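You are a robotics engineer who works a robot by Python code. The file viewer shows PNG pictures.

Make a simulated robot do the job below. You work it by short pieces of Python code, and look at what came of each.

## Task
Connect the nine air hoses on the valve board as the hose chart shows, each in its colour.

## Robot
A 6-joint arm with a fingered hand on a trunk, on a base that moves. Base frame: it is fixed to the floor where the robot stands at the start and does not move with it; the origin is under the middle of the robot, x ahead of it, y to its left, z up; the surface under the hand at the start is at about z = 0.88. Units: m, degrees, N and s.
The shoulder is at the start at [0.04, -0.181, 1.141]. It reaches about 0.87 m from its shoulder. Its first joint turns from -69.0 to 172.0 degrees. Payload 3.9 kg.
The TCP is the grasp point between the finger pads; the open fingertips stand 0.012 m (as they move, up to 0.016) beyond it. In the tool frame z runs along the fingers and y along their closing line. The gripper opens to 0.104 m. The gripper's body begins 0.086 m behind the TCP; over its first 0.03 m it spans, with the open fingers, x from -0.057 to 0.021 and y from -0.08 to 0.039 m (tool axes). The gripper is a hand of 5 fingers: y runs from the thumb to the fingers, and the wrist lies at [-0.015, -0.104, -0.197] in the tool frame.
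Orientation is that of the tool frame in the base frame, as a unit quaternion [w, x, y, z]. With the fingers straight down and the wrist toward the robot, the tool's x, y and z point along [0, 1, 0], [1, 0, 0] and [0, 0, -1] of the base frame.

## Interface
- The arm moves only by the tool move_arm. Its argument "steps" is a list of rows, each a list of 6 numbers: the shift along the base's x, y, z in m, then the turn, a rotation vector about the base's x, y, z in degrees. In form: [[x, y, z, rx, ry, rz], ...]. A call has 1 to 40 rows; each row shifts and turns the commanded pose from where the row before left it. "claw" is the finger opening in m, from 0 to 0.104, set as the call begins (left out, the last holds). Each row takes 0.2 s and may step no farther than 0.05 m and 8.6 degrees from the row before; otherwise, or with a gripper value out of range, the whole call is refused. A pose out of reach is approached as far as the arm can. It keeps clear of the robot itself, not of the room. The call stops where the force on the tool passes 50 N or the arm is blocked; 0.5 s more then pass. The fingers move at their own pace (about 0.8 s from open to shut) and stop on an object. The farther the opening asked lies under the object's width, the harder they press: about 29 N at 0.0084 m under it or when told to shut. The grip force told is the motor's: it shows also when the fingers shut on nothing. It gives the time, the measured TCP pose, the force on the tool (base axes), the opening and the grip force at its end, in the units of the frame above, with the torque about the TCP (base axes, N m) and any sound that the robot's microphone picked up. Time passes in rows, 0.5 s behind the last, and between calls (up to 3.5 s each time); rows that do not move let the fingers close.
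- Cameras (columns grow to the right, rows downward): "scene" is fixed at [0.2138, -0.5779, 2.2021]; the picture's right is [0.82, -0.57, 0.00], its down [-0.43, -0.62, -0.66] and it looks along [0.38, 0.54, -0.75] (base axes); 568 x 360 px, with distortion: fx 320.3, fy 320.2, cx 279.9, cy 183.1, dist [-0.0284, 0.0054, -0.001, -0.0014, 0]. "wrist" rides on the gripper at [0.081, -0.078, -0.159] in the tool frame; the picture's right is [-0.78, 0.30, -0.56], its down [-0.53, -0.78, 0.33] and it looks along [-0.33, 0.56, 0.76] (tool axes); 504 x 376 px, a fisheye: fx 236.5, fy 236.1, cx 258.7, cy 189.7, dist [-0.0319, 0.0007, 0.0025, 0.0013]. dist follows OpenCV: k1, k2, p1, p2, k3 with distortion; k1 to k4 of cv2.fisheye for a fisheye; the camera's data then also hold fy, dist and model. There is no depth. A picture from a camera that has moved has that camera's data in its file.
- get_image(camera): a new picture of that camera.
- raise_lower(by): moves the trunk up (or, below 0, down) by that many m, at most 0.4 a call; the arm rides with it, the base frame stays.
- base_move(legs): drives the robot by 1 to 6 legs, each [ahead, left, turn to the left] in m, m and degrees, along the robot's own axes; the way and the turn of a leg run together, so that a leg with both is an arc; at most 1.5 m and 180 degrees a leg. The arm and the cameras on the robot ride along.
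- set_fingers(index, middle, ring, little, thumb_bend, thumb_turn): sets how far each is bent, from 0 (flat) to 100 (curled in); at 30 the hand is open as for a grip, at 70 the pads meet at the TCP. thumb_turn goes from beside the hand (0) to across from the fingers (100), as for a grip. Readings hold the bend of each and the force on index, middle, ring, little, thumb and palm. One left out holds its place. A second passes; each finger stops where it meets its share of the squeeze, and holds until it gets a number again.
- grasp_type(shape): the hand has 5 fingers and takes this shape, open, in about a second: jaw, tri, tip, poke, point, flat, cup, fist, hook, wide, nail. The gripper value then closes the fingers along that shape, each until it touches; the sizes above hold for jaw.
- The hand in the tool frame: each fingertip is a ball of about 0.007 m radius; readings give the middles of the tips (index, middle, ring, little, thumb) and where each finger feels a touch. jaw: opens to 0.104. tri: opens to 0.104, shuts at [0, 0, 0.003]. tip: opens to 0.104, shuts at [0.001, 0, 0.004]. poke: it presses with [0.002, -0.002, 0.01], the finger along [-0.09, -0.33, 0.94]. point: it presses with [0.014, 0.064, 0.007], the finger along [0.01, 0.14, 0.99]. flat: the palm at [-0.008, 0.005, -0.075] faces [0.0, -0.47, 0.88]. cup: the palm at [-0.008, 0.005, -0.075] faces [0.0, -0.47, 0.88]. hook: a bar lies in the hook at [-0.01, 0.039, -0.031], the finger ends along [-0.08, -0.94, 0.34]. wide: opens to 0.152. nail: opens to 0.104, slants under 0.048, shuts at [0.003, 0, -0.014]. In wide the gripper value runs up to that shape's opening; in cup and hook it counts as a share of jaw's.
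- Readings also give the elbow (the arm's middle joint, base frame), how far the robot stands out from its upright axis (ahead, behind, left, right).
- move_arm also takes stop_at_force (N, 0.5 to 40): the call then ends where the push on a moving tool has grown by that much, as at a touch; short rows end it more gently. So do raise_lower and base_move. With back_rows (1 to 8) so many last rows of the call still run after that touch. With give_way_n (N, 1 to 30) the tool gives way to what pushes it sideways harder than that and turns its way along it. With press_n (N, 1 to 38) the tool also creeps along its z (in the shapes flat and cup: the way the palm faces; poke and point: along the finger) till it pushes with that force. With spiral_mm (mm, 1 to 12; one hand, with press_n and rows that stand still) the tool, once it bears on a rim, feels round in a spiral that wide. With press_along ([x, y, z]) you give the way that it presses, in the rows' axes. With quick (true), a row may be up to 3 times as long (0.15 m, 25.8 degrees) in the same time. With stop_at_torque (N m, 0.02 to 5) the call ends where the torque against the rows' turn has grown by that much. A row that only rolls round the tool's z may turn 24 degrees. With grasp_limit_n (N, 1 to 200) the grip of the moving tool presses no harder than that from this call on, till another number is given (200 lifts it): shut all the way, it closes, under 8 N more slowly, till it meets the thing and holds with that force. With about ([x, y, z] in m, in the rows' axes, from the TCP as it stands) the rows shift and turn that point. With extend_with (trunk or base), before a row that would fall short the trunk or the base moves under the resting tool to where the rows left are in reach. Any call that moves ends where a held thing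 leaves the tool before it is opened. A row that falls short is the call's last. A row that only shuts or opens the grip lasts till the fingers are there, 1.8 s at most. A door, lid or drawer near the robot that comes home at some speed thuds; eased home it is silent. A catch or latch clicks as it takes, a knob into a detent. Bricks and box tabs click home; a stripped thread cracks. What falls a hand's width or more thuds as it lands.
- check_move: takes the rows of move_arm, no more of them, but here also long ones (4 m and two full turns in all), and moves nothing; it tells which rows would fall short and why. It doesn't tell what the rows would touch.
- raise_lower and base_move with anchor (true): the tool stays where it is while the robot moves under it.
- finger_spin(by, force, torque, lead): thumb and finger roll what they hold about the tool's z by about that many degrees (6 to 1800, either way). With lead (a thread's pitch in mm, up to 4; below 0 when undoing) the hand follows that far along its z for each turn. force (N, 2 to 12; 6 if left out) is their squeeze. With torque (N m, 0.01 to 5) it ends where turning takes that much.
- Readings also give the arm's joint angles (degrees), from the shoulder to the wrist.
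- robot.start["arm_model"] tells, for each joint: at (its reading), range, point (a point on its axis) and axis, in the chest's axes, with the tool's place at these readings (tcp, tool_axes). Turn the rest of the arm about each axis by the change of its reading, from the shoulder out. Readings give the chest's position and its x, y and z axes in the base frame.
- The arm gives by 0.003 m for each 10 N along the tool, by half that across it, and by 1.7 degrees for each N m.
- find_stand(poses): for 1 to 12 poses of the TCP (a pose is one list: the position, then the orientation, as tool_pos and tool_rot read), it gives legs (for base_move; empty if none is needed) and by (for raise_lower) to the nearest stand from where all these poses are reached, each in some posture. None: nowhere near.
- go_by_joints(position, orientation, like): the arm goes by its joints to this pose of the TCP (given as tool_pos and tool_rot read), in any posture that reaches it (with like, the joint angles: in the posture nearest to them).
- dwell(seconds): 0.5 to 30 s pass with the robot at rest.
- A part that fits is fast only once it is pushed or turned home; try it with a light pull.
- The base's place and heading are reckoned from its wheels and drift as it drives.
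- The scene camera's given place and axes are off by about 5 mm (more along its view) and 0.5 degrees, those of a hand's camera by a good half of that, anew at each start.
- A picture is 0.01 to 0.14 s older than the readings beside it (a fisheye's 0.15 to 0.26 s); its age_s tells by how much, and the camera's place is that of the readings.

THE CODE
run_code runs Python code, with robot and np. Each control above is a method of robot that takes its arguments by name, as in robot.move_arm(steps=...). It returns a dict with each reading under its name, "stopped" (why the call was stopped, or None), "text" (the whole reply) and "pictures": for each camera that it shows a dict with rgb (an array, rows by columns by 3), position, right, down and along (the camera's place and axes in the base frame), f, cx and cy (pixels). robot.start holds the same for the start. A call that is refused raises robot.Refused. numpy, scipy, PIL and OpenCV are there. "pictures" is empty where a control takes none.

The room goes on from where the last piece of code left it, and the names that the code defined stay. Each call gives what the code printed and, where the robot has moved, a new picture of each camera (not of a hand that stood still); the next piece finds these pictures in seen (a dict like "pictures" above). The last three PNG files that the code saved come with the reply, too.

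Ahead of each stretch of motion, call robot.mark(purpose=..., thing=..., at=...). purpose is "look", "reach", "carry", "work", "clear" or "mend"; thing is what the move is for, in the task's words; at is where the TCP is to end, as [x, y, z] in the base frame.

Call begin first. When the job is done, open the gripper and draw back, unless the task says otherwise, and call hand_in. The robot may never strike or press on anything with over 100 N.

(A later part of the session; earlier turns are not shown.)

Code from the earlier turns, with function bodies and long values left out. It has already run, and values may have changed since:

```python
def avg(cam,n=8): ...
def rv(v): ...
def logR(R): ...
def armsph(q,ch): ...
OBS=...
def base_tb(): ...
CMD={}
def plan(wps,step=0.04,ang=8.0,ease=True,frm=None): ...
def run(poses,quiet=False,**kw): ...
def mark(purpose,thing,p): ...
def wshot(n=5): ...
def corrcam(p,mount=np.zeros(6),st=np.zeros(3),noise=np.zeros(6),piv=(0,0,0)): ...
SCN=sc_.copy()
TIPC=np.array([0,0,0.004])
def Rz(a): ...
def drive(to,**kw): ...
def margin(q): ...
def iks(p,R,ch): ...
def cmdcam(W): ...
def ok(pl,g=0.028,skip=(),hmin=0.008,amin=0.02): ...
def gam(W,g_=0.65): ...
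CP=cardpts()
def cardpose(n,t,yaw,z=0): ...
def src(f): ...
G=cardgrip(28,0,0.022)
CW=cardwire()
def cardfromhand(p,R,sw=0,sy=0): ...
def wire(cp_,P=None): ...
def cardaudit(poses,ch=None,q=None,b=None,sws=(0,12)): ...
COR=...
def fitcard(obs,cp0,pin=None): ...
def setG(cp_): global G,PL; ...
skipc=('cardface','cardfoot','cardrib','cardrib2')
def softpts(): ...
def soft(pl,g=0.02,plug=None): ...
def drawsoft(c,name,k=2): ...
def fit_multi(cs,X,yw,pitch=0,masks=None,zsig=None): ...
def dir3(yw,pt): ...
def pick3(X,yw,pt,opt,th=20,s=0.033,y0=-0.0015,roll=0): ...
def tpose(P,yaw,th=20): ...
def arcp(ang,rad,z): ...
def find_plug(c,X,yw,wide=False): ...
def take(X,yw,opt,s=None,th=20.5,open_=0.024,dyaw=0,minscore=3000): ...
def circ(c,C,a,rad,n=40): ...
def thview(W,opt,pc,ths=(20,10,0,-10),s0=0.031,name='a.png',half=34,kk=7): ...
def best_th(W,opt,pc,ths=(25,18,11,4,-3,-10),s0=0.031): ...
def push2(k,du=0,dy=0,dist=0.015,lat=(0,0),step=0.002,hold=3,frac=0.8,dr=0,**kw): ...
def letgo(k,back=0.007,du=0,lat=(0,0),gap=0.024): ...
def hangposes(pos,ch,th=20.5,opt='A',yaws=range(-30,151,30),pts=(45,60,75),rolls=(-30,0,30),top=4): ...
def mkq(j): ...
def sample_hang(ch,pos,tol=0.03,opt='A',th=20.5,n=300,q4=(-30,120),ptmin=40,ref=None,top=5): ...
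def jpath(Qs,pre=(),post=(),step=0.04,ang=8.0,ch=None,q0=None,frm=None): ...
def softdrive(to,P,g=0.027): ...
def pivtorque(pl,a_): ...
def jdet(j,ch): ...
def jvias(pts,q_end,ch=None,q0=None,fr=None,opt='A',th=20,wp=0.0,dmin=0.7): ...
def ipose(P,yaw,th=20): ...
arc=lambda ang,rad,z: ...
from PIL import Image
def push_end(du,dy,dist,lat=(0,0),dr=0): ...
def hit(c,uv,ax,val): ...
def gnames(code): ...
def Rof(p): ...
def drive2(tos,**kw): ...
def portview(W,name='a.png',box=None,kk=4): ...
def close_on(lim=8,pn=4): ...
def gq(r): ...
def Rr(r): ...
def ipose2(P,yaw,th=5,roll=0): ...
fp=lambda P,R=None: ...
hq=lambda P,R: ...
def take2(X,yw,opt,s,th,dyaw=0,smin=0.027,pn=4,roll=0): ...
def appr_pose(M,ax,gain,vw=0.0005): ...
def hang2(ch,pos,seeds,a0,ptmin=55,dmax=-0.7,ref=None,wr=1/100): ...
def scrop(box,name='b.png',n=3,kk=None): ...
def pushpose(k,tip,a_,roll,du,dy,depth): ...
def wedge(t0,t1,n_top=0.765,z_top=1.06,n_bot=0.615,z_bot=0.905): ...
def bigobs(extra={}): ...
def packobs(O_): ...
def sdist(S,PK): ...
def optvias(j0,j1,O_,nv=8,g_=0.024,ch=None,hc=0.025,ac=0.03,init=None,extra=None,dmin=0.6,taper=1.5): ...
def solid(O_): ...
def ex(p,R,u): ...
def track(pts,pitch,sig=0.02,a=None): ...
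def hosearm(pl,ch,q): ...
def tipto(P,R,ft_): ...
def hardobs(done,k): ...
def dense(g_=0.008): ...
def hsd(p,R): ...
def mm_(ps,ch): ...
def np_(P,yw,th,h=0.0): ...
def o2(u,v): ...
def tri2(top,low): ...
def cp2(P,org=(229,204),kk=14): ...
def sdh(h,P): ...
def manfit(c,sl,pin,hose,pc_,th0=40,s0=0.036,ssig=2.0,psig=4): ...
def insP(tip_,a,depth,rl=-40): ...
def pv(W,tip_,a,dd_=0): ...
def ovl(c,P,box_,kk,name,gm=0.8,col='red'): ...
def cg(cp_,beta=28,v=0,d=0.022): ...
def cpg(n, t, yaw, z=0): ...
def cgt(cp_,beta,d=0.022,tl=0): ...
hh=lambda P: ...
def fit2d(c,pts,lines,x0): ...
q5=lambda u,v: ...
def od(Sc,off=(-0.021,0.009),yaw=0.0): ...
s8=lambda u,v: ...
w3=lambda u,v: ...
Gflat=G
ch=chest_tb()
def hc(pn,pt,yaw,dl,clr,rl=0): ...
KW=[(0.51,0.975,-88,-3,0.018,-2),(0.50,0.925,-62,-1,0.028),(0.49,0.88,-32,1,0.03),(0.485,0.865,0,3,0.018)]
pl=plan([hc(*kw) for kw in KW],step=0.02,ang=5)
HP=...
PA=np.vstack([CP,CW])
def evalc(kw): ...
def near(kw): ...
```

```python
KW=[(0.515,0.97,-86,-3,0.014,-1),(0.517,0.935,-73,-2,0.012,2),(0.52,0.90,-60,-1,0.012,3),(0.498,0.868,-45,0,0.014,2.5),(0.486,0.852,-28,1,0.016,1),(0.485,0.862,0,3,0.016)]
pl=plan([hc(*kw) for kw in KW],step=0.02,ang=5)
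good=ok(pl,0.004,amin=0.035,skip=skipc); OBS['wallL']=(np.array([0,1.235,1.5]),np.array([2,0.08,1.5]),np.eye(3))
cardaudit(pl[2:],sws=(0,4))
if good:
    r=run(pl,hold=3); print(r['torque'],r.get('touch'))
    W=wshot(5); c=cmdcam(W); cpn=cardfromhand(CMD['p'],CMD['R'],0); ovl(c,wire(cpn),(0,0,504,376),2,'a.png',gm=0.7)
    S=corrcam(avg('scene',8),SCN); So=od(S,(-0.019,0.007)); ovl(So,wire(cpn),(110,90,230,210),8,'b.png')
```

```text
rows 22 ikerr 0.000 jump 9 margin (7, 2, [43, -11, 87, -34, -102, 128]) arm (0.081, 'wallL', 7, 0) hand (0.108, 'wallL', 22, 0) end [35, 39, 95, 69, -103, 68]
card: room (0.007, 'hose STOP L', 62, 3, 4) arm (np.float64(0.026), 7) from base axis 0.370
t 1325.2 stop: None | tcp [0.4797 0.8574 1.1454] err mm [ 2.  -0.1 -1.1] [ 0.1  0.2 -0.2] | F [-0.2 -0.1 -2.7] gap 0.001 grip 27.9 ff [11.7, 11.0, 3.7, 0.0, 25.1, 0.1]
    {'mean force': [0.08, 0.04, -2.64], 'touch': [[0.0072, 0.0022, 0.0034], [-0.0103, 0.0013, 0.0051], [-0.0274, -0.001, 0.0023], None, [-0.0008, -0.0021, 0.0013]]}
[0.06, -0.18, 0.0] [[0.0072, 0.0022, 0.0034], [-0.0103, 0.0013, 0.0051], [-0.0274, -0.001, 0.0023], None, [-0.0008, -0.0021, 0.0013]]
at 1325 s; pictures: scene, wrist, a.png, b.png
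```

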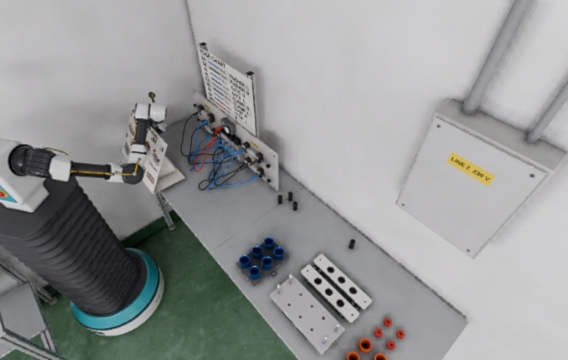

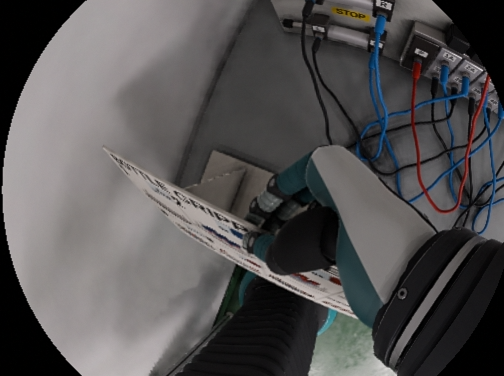

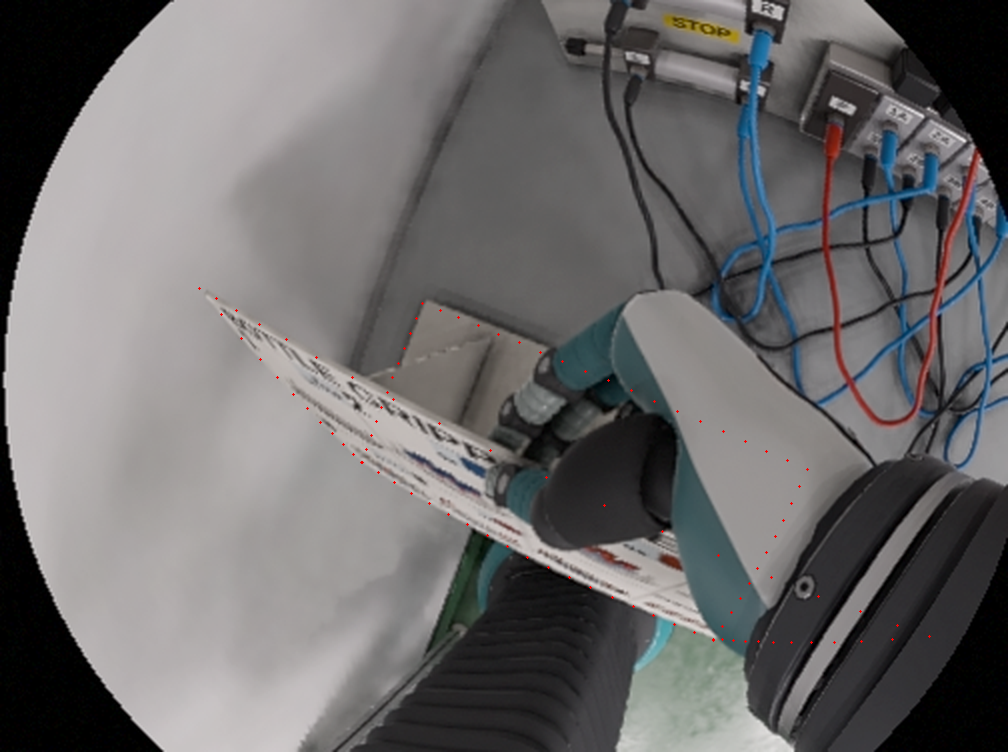

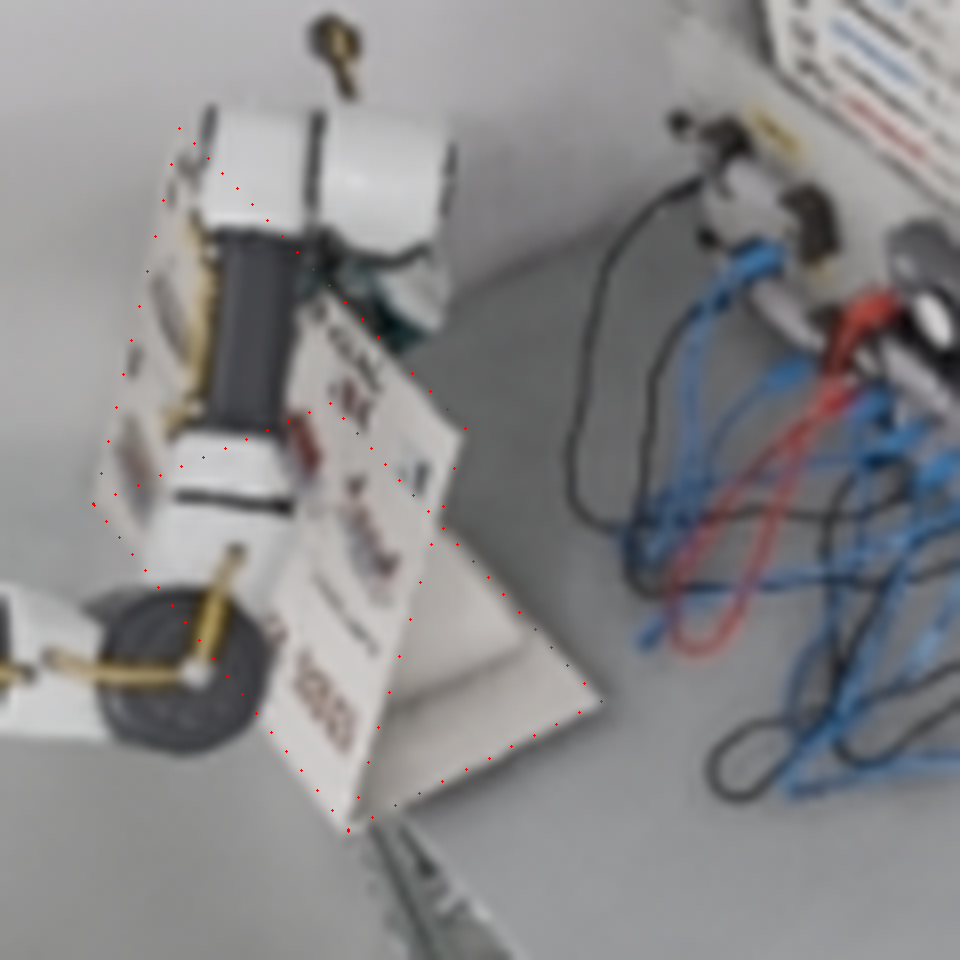

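```python
Image.fromarray(gam(c,0.7)['rgb'].astype(np.uint8)).crop((90,130,370,330)).resize((1400,1000),Image.LANCZOS).save('a.png')
s8=lambda u,v:cp2([(u,v)],(110,90),8)[0]; w2=lambda u,v:cp2([(u,v)],(0,0),2)[0]
cpf=fitcard([(So,'TR',s8(464,430),0.6),(So,'FR',s8(345,830),0.6),(So,'BR',s8(603,700),0.6),(So,'FL',s8(95,503),1.5),(c,'TL',w2(205,291),0.7),(c,'BL',w2(427,300),0.7)],cpn,pin=0.003)
print('rot from level',np.degrees(logR(cpf[1])).round(1),cpf[0].round(3))
```

```text
shift [-1.7  0.2 -2. ] rot [-0.6 -0.9 -0.4] res [-0.8  0.1  1.3  0.7  0.2  0.5  0.6  0.6 -0.8 -0.8  0.1  0.8 -0.6  0.1
 -0.7]
{'TL': [0.485, 1.069, 1.16], 'TR': [0.482, 0.655, 1.165], 'FL': [0.328, 1.068, 0.901], 'FR': [0.325, 0.654, 0.905], 'BL': [0.515, 1.066, 0.895], 'BR': [0.512, 0.652, 0.899]}
rot from level [-0.6  2.1 -0.4] [0.327 0.861 0.902]
at 1325 s; pictures: a.png
```

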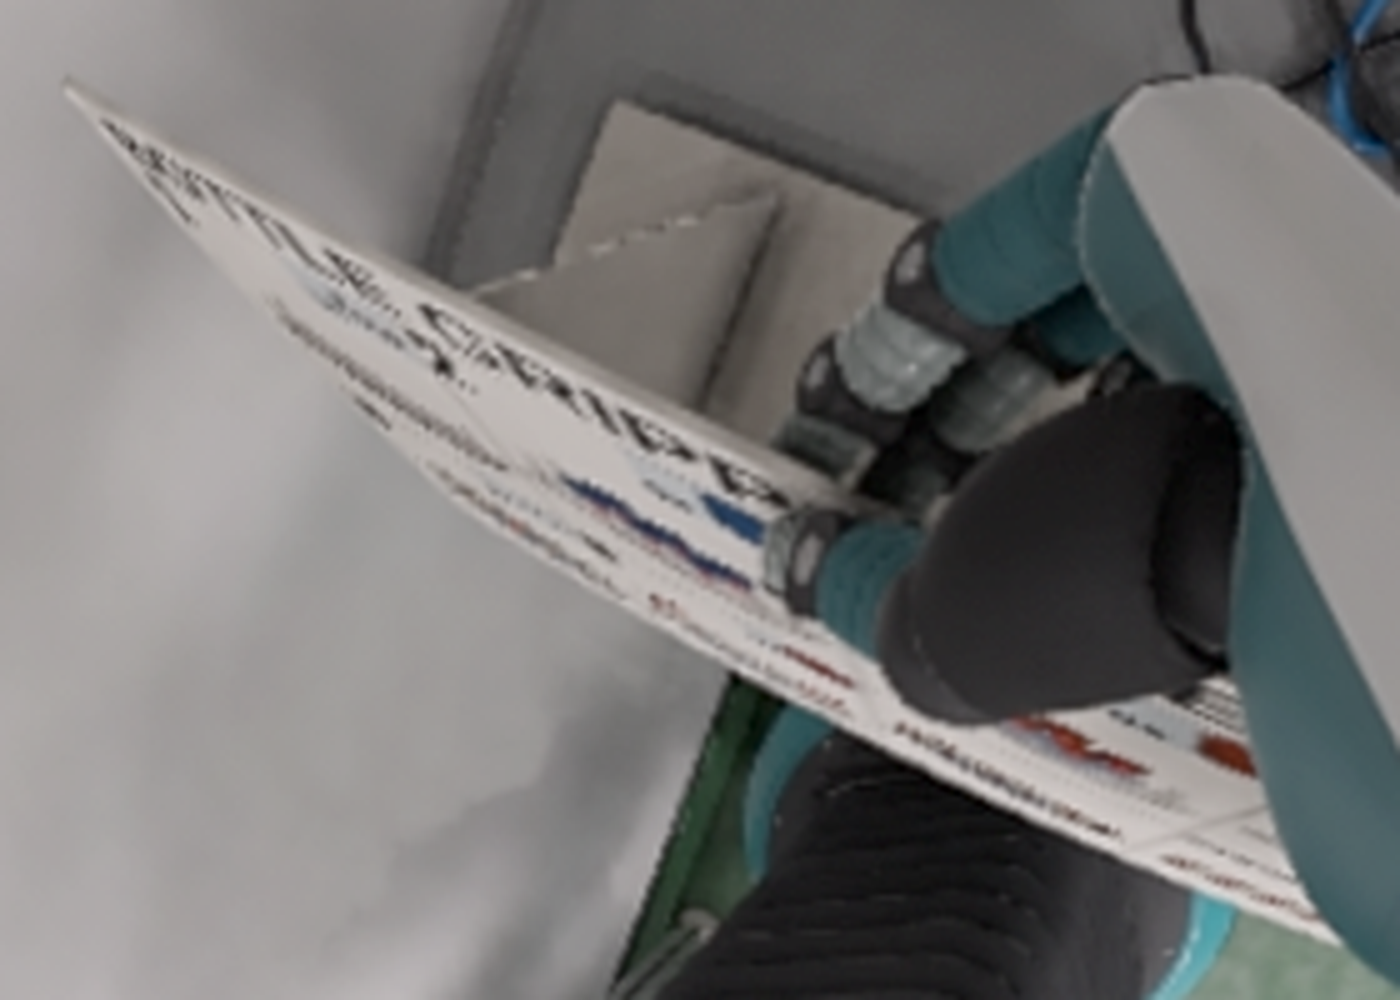

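```python
setG(cpf)
pl=plan([hc(0.49,0.863,0,2.5,0.006,0.2),hc(0.50,0.864,0,2.5,0.001,0.2)],step=0.008,ang=3)
if ok(pl,0.004,amin=0.035,skip=skipc):
    r=run(pl,hold=4); print(r['torque'])
    W=wshot(5); c=cmdcam(W); cpn=cardfromhand(CMD['p'],CMD['R'],0); ovl(c,wire(cpn),(90,130,370,330),4,'a.png',gm=0.7)
    S=corrcam(avg('scene',8),SCN); So=od(S,(-0.019,0.007)); ovl(So,wire(cpn),(135,130,215,210),12,'b.png')
```

```text
rows 4 ikerr 0.000 jump 2 margin (12, 0, [36, 38, 94, 68, -103, 67]) arm (0.201, 'hose AIR', 6, 3) hand (0.182, 'hose GATE R', 11, 3) end [38, 37, 89, 67, -103, 64]
t 1326.8 stop: None | tcp [0.4962 0.8589 1.1336] err mm [ 1.5 -0.4 -0.3] [0.1 0.1 0.1] | F [ 0.   0.4 -2.9] gap 0.0004 grip 28.6 ff [12.8, 9.8, 4.3, 0.0, 25.4, 0.0]
    {'mean force': [-0.21, -0.19, -2.67], 'touch': [[0.0093, 0.0017, 0.0028], [-0.0096, 0.0009, 0.0043], [-0.0274, -0.001, 0.0023], None, [0.0005, -0.0027, 0.0008]]}
[0.01, -0.13, 0.01]
at 1327 s; pictures: scene, wrist, a.png, b.png
```

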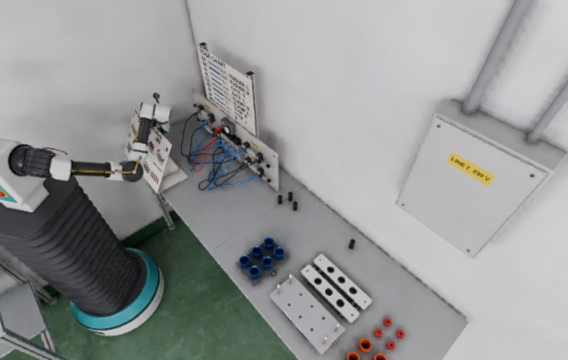

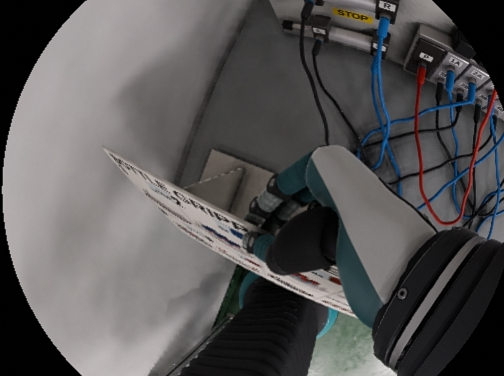

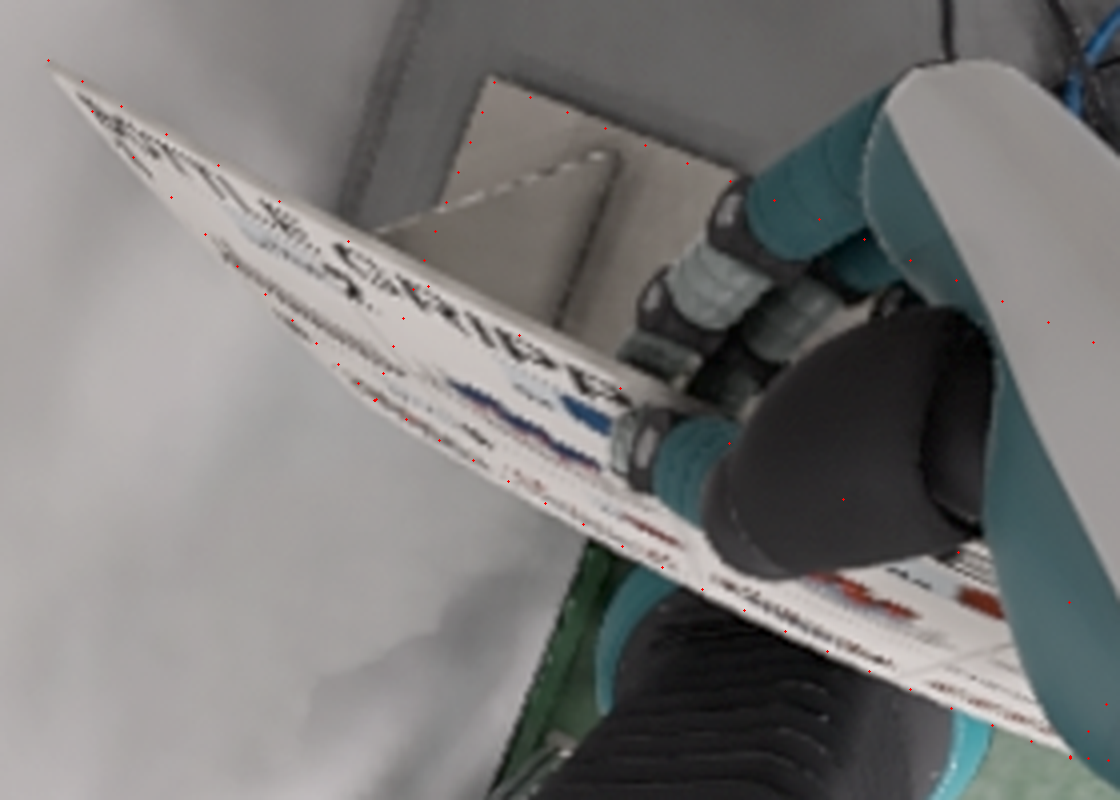

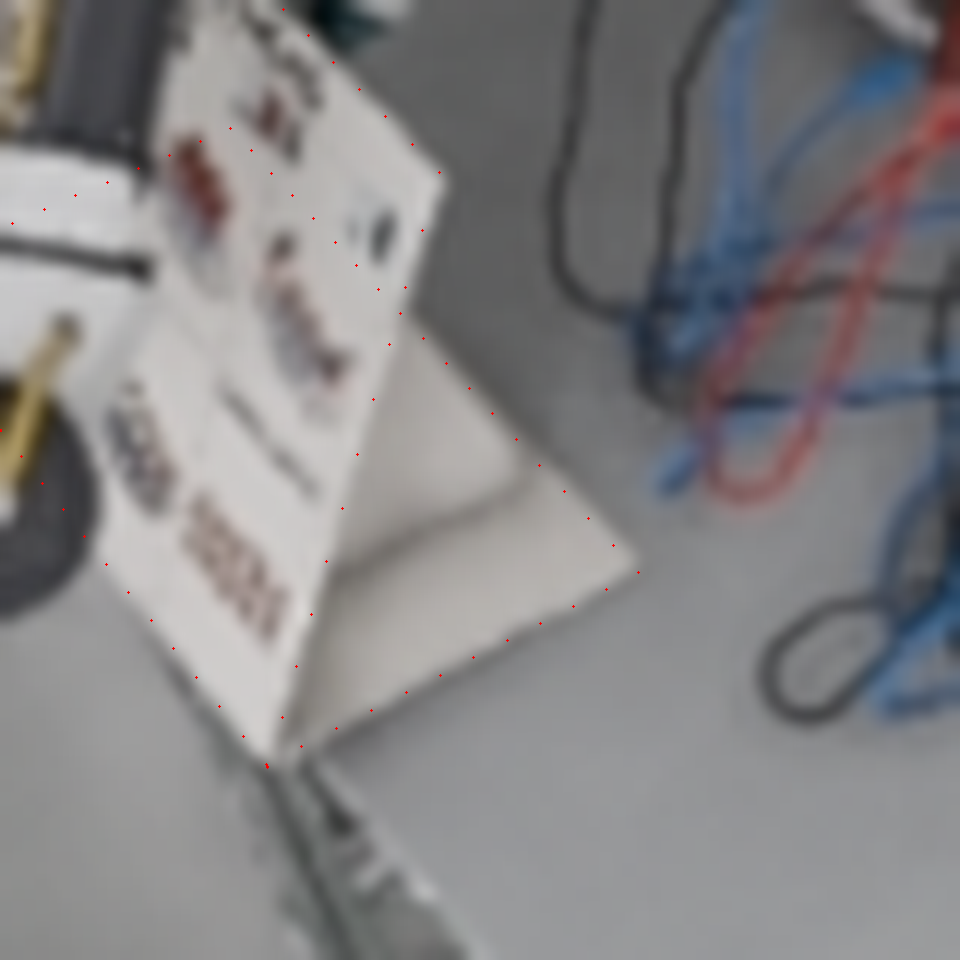

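```python
b0=base_tb(); to=(b0[0]+0.11,b0[1]+0.002,b0[2])
mark('carry','stand card',CMD['p']+[0.195,0,0])
r=drive(to,stop_at_force=5); print(r['torque'])
W=wshot(5); c=cmdcam(W); cpn=cardfromhand(CMD['p'],CMD['R'],0); ovl(c,wire(cpn),(0,0,504,376),2,'a.png',gm=0.7)
S=corrcam(avg('scene',8),SCN); So=od(S,(-0.019,0.007)); ovl(So,wire(cpn),(130,100,240,210),9,'b.png')
```

```text
t 1329.5 stop: None | tcp [0.6014 0.8615 1.1345] err mm None None | F [-0.4 -0.2 -2.4] gap 0.0007 grip 27.6 ff [12.7, 8.8, 1.0, 0.0, 22.1, 0.0]
    {'touch': [[0.0047, 0.0027, 0.0023], [-0.0112, 0.0001, 0.0038], [-0.0262, -0.0039, -0.0003], None, [-0.0005, -0.0012, 0.002]]}
base [-9.300e-03  7.836e-01  3.820e+01]
[0.04, -0.06, -0.04]
at 1330 s; pictures: scene, wrist, a.png, b.png
```

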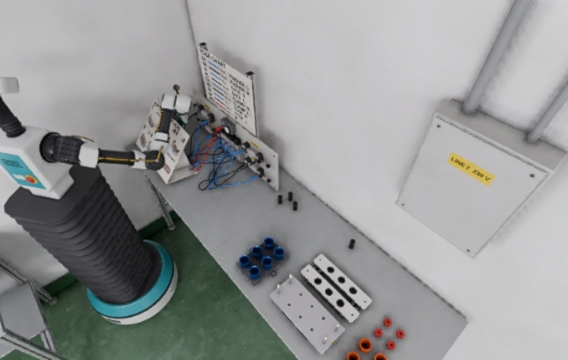

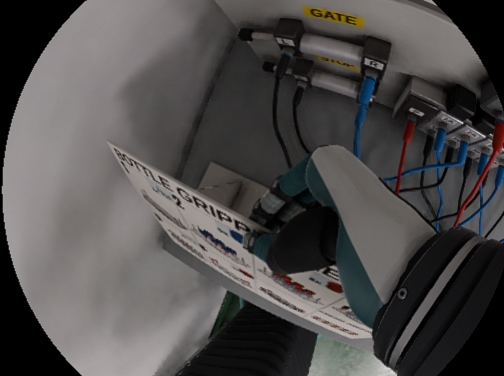

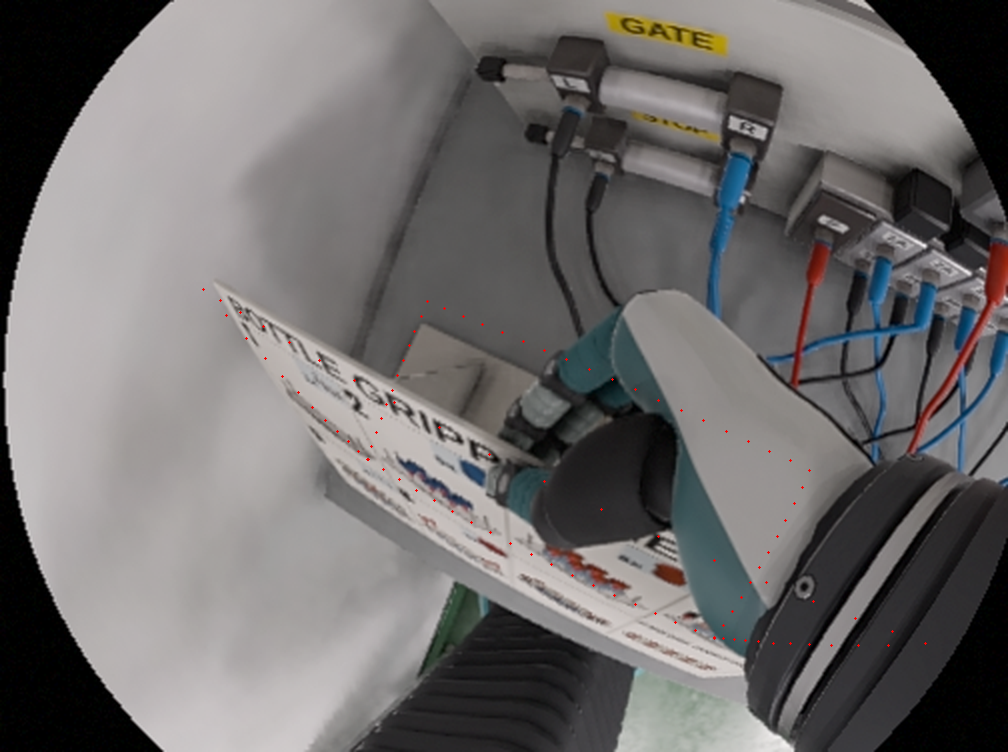

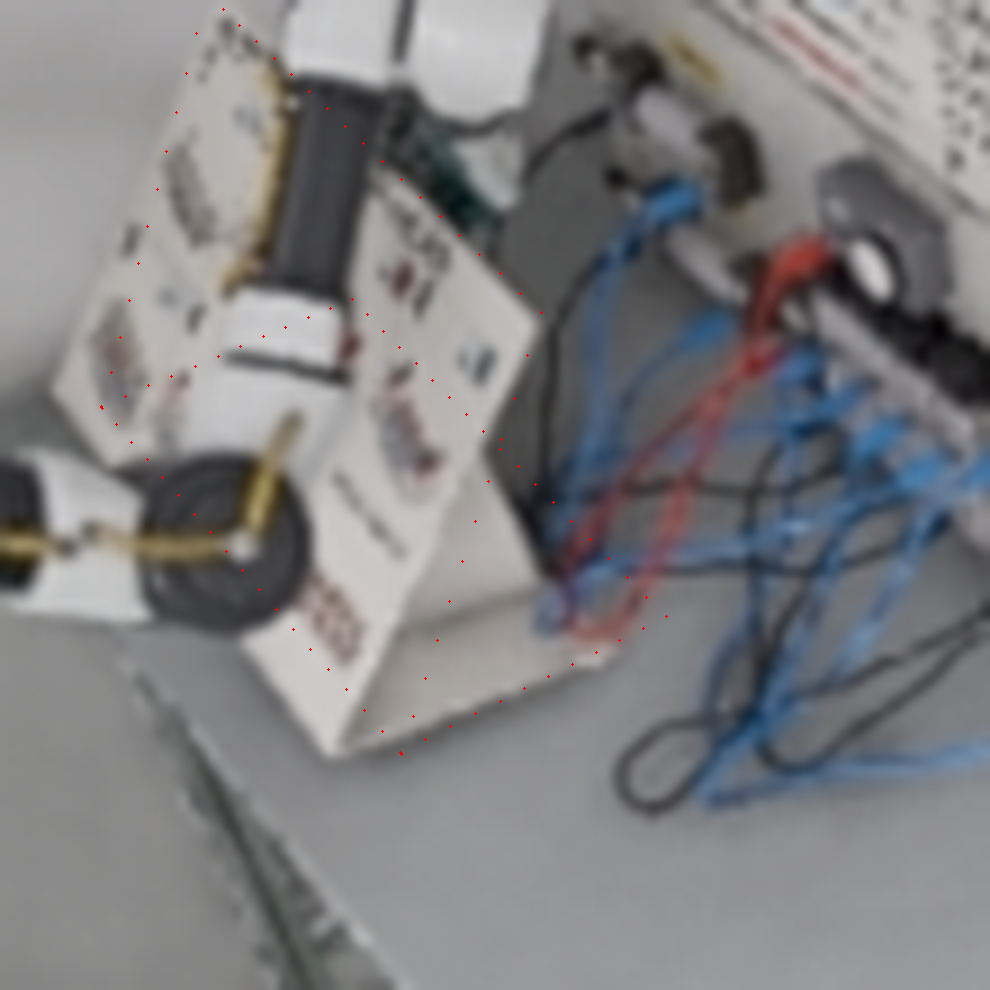

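```python
s9=lambda u,v:cp2([(u,v)],(130,100),9)[0]
cpf=fitcard([(So,'TR',s9(541,322),0.6),(So,'FR',s9(332,757),0.6),(So,'BR',s9(615,660),0.8),(So,'FL',s9(50,388),0.8),(c,'TL',w2(213,281),0.7),(c,'BL',w2(424,325),0.7),(c,'FL',w2(330,462),1.5)],cpn,pin=0.003)
print('rot from level',np.degrees(logR(cpf[1])).round(1),cpf[0].round(3))
print('rel to flat grip (tool axes)',np.degrees(logR((CMD['R'].T@cpf[1])@Gflat[1])).round(1),'hanging',np.degrees(logR(G[1].T@Gflat[1])).round(1))
ovl(So,wire(cpf),(130,100,240,210),9,'b.png')
```

```text
shift [-2.5 -1.6 -2.8] rot [ 0.5  7.1 -2.3] res [-1.7  1.2 -0.4  0.6 -0.5 -0.7  1.   1.  -0.4 -1.8 -2.2 -1.   5.8  5.
 -0.8 -0.5 -0.9]
{'TL': [0.615, 1.071, 1.149], 'TR': [0.598, 0.657, 1.145], 'FL': [0.424, 1.081, 0.914], 'FR': [0.408, 0.667, 0.909], 'BL': [0.609, 1.074, 0.882], 'BR': [0.592, 0.66, 0.878]}
rot from level [ 0.8 10.  -2.2] [0.416 0.874 0.911]
rel to flat grip (tool axes) [-9.4  1.8 10.7] hanging [-14.   -0.8   5.4]
at 1330 s; pictures: b.png
```

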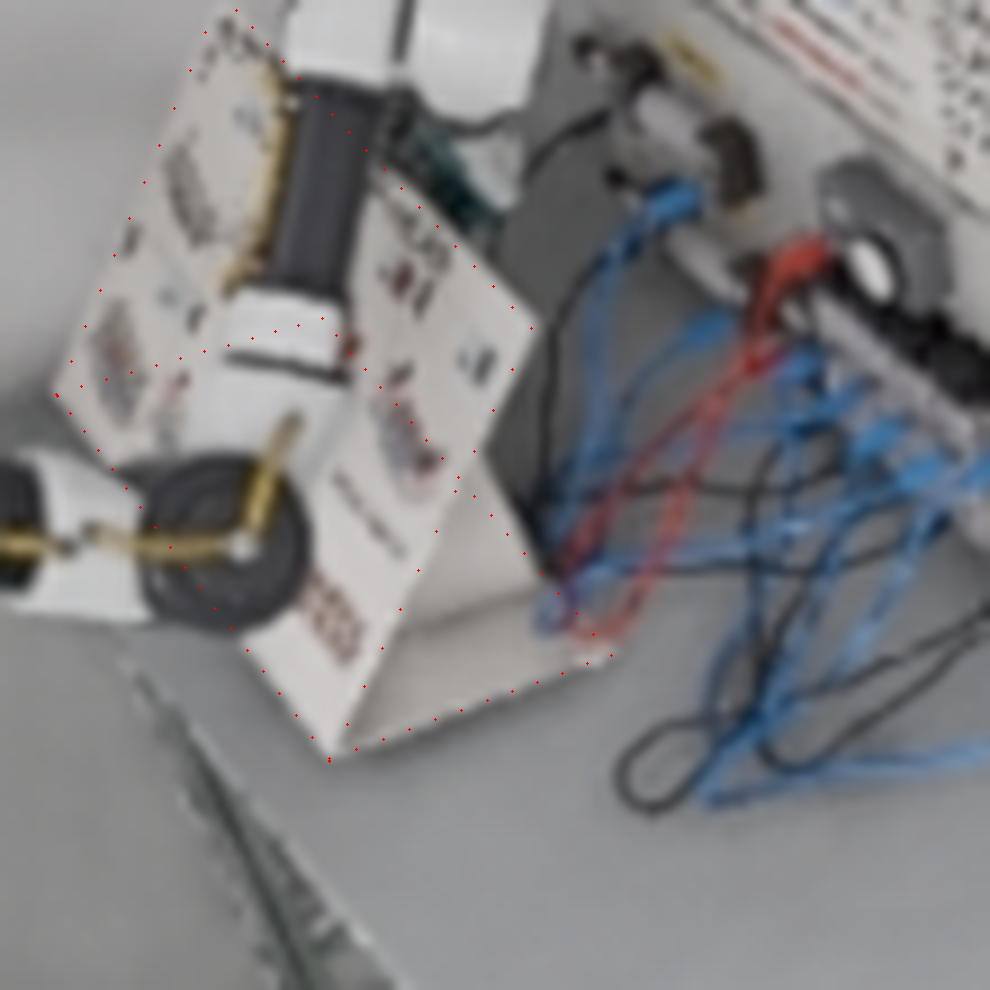

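```python
p0,R0=CMD['p'].copy(),CMD['R'].copy(); pc0=p0+R0@TIPC
def hq(d,tl,yw=0):
    R=Rz(yw)@rv([0,tl,0])@R0; return pc0+np.array(d)-R@TIPC,R
pl=plan([hq([0.03,0,0.001],-7,2),hq([0.085,0.002,0.001],-12,4)],step=0.008,ang=3)
if ok(pl,0.004,amin=0.035,skip=skipc):
    r=run(pl,hold=3,stop_at_force=5); print(r['torque'])
    W=wshot(5); c=cmdcam(W); cpn=cardfromhand(CMD['p'],CMD['R'],0); ovl(c,wire(cpn),(0,0,504,376),2,'a.png',gm=0.7)
    S=corrcam(avg('scene',8),SCN); ovl(S,wire(cardpose(0.592,0.84,0)),(130,90,240,200),9,'b.png')
```

```text
rows 12 ikerr 0.000 jump 2 margin (12, 0, [38, 36, 88, 66, -103, 62]) arm (0.095, 'chart', 6, 11) hand (0.064, 'hose GATE R', 7, 11) end [53, 31, 65, 53, -97, 39]
t 1334.0 stop: None | tcp [0.687  0.8648 1.1375] err mm [0.9 1.2 1.5] [-0.1  0.2 -0.2] | F [-2.3  0.7 -2. ] gap 0.0005 grip 27.4 ff [19.4, 6.2, 0.1, 0.0, 25.0, 0.0]
    {'mean force': [-1.61, 0.15, -2.81], 'touch': [[0.0083, 0.0073, 0.0031], [-0.0081, -0.0019, 0.0015], None, None, [0.0006, -0.0002, 0.0019]]}
[-0.08, 0.07, -0.1]
at 1334 s; pictures: scene, wrist, a.png, b.png
```

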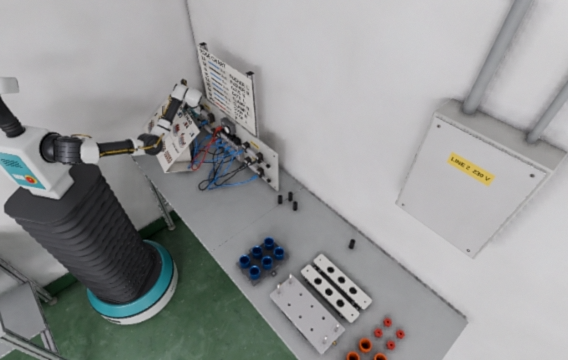

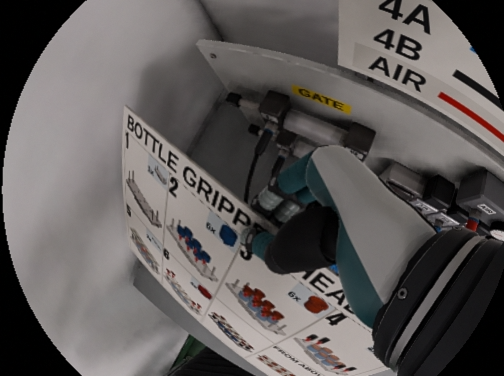

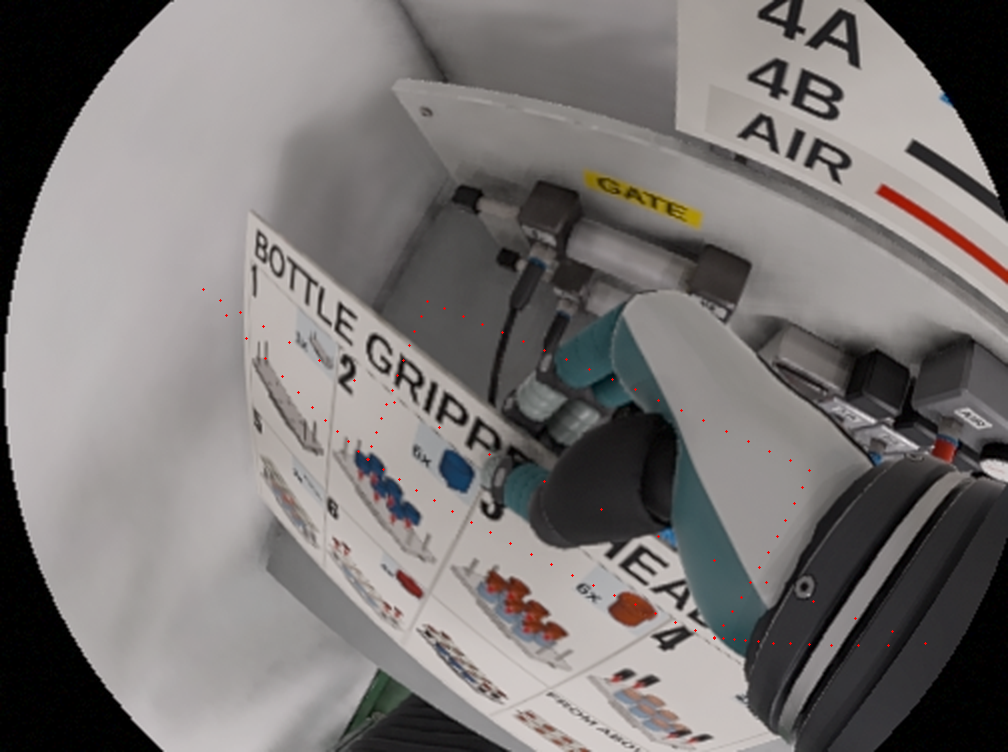

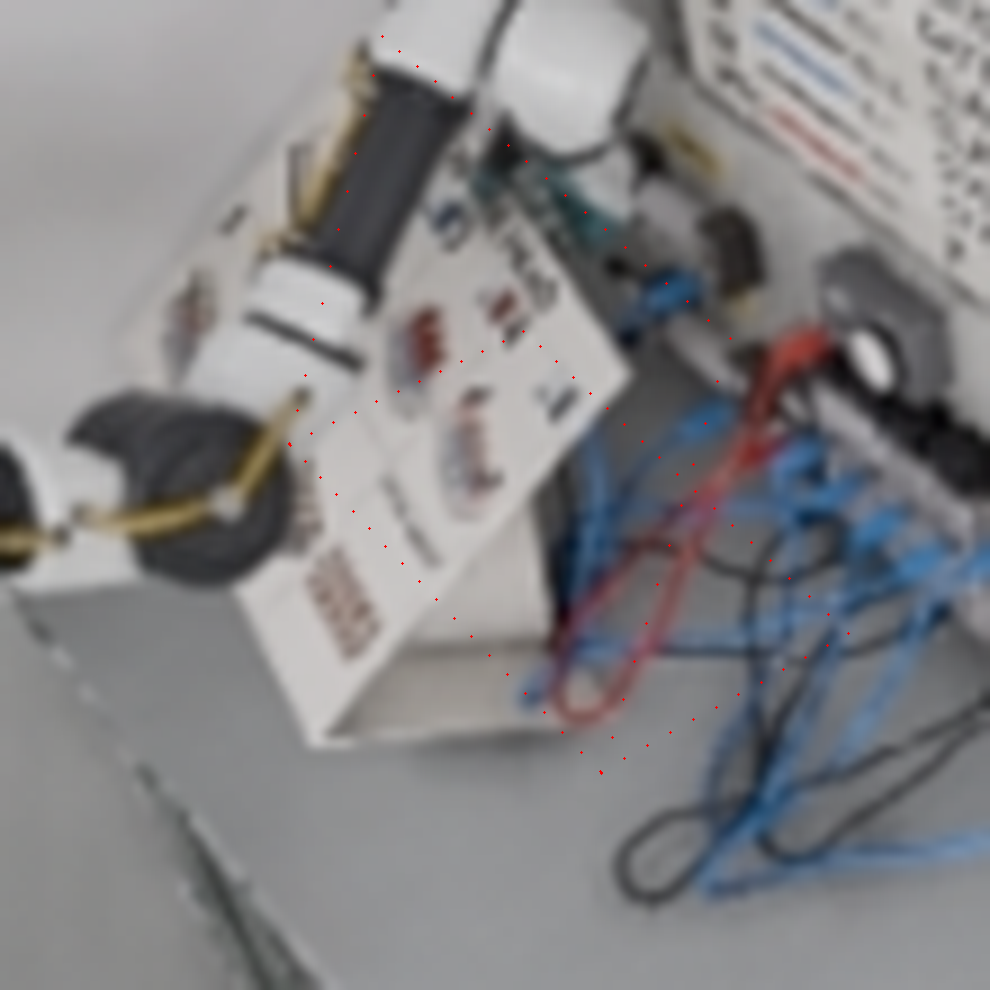

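```python
b0=base_tb(); to=(b0[0]-0.11,b0[1],b0[2])
mark('mend','stand card',CMD['p']+[-0.11,0,0])
r=drive(to,stop_at_force=6); print(r['torque'],r['fingertips'])
W=wshot(5); c=cmdcam(W); cpn=cardfromhand(CMD['p'],CMD['R'],0); ovl(c,wire(cpn),(0,0,504,376),2,'a.png',gm=0.7)
S=corrcam(avg('scene',8),SCN); So=od(S,(-0.019,0.007)); ovl(So,wire(cpn),(120,90,230,200),9,'b.png')
```

```text
t 1337.1 stop: None | tcp [0.5801 0.8657 1.136 ] err mm None None | F [-0.8  0.5 -1.9] gap 0.0005 grip 28.4 ff [16.0, 8.8, 1.0, 0.1, 25.2, 0.0]
    {'touch': [[0.0051, 0.0039, 0.0032], [-0.0089, -0.0021, 0.0054], [-0.0253, -0.0056, -0.0015], None, [-0.0008, -0.0019, 0.0019]]}
base [-0.1183  0.7804 38.2   ]
[-0.09, -0.06, 0.01] [[0.0043, 0.0076, 0.0022], [-0.0118, 0.0037, 0.0025], [-0.026, -0.0009, -0.0017], [-0.0434, 0.0023, -0.0133], [0.0013, -0.006, 0.0019]]
at 1337 s; pictures: scene, wrist, a.png, b.png
```

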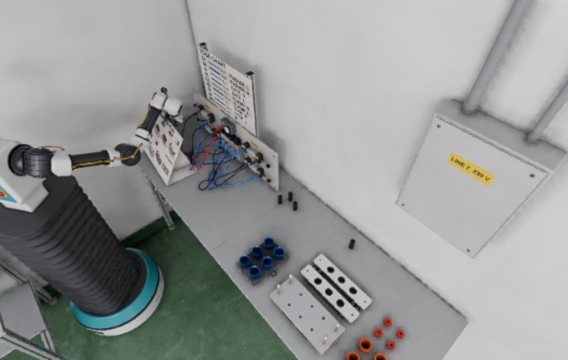

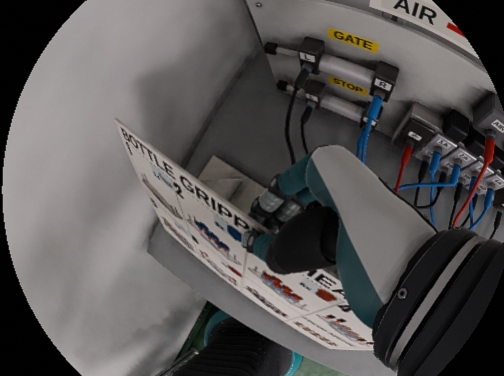

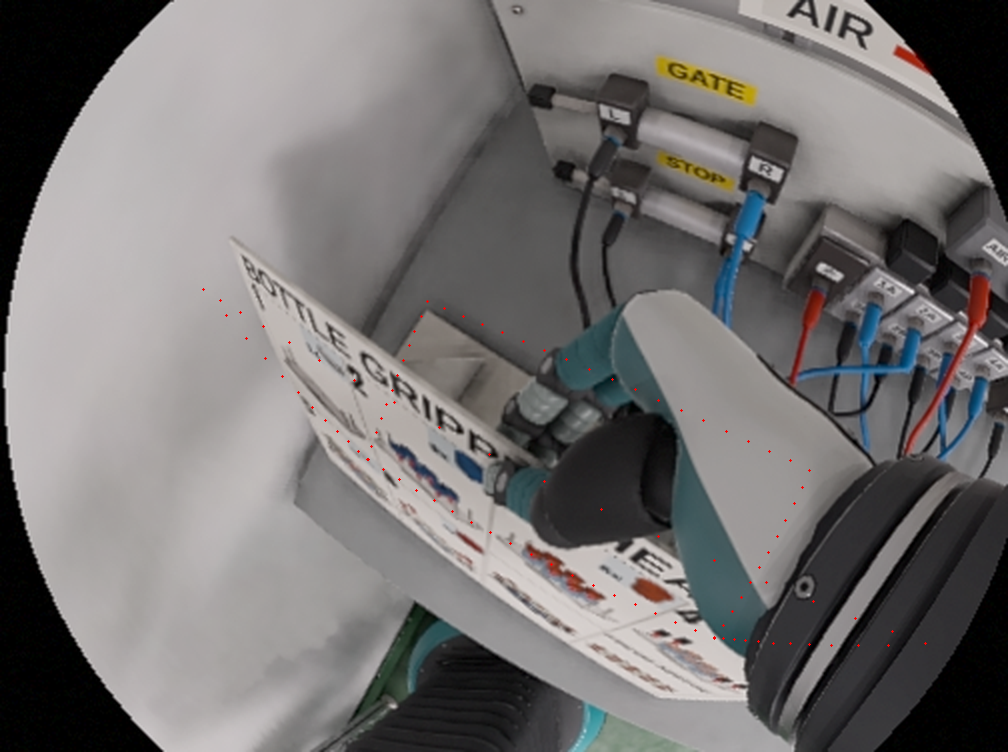

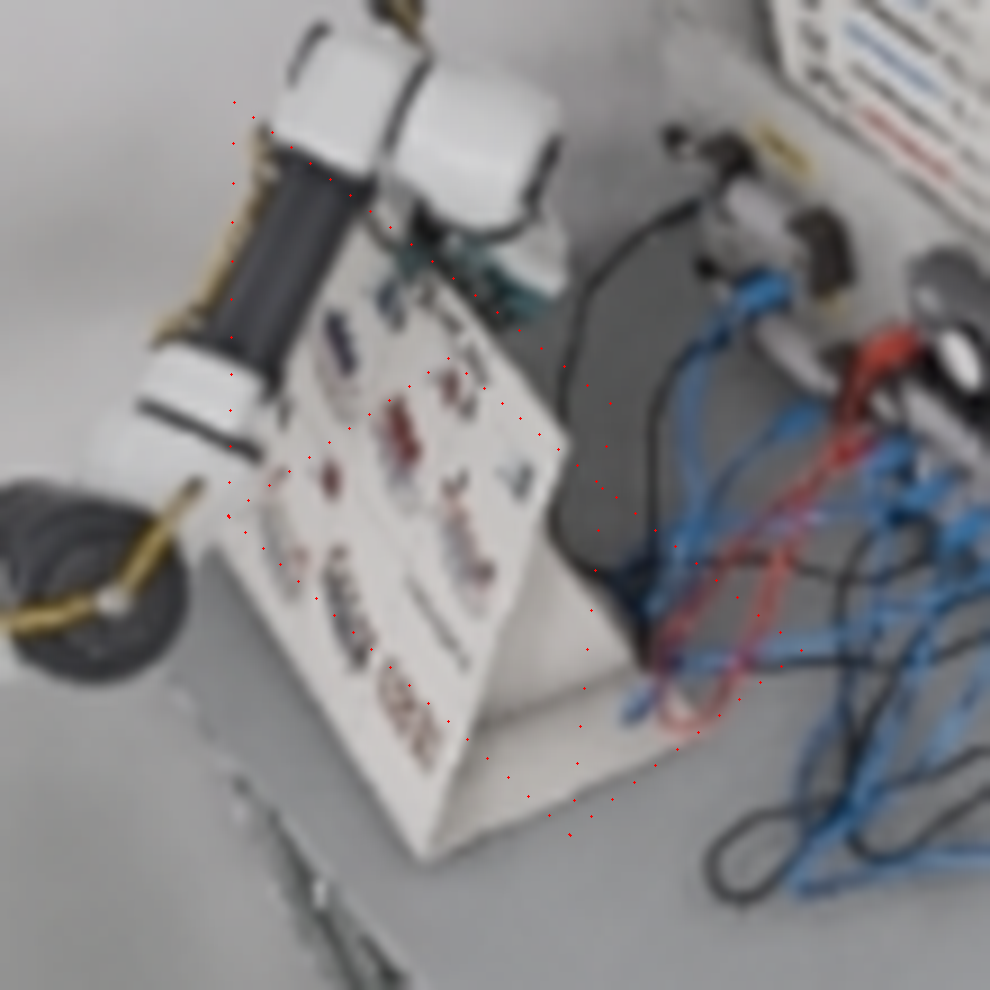

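```python
s9=lambda u,v:cp2([(u,v)],(120,90),9)[0]
cpf=fitcard([(So,'TR',s9(571,446),0.6),(So,'FR',s9(425,866),0.6),(So,'BR',s9(700,735),1.2),(c,'TL',w2(231,238),0.7),(c,'BL',w2(428,310),0.7),(c,'FR',w2(662,700),1.0)],cpf if False else (cpn[0],cpn[1]),pin=0.004)
print('rot from level',np.degrees(logR(cpf[1])).round(1),cpf[0].round(3))
ovl(So,wire(cpf),(120,90,230,200),9,'b.png'); ovl(c,wire(cpf),(0,0,504,376),2,'a.png',gm=0.7)
```

```text
shift [-0.9 -8.5  2.7] rot [ 2.  10.2 -8.9] res [ 0.6 -0.7  1.9 -1.   1.3 -0.4 -1.  -0.5  1.9  2.3 -3.1 -1.7 -0.2 -2.1
  0.7]
{'TL': [0.602, 1.066, 1.163], 'TR': [0.567, 0.654, 1.147], 'FL': [0.452, 1.09, 0.901], 'FR': [0.416, 0.678, 0.885], 'BL': [0.638, 1.074, 0.898], 'BR': [0.603, 0.662, 0.882]}
rot from level [ 2.3  1.  -4.9] [0.434 0.884 0.892]
at 1337 s; pictures: b.png, a.png
```

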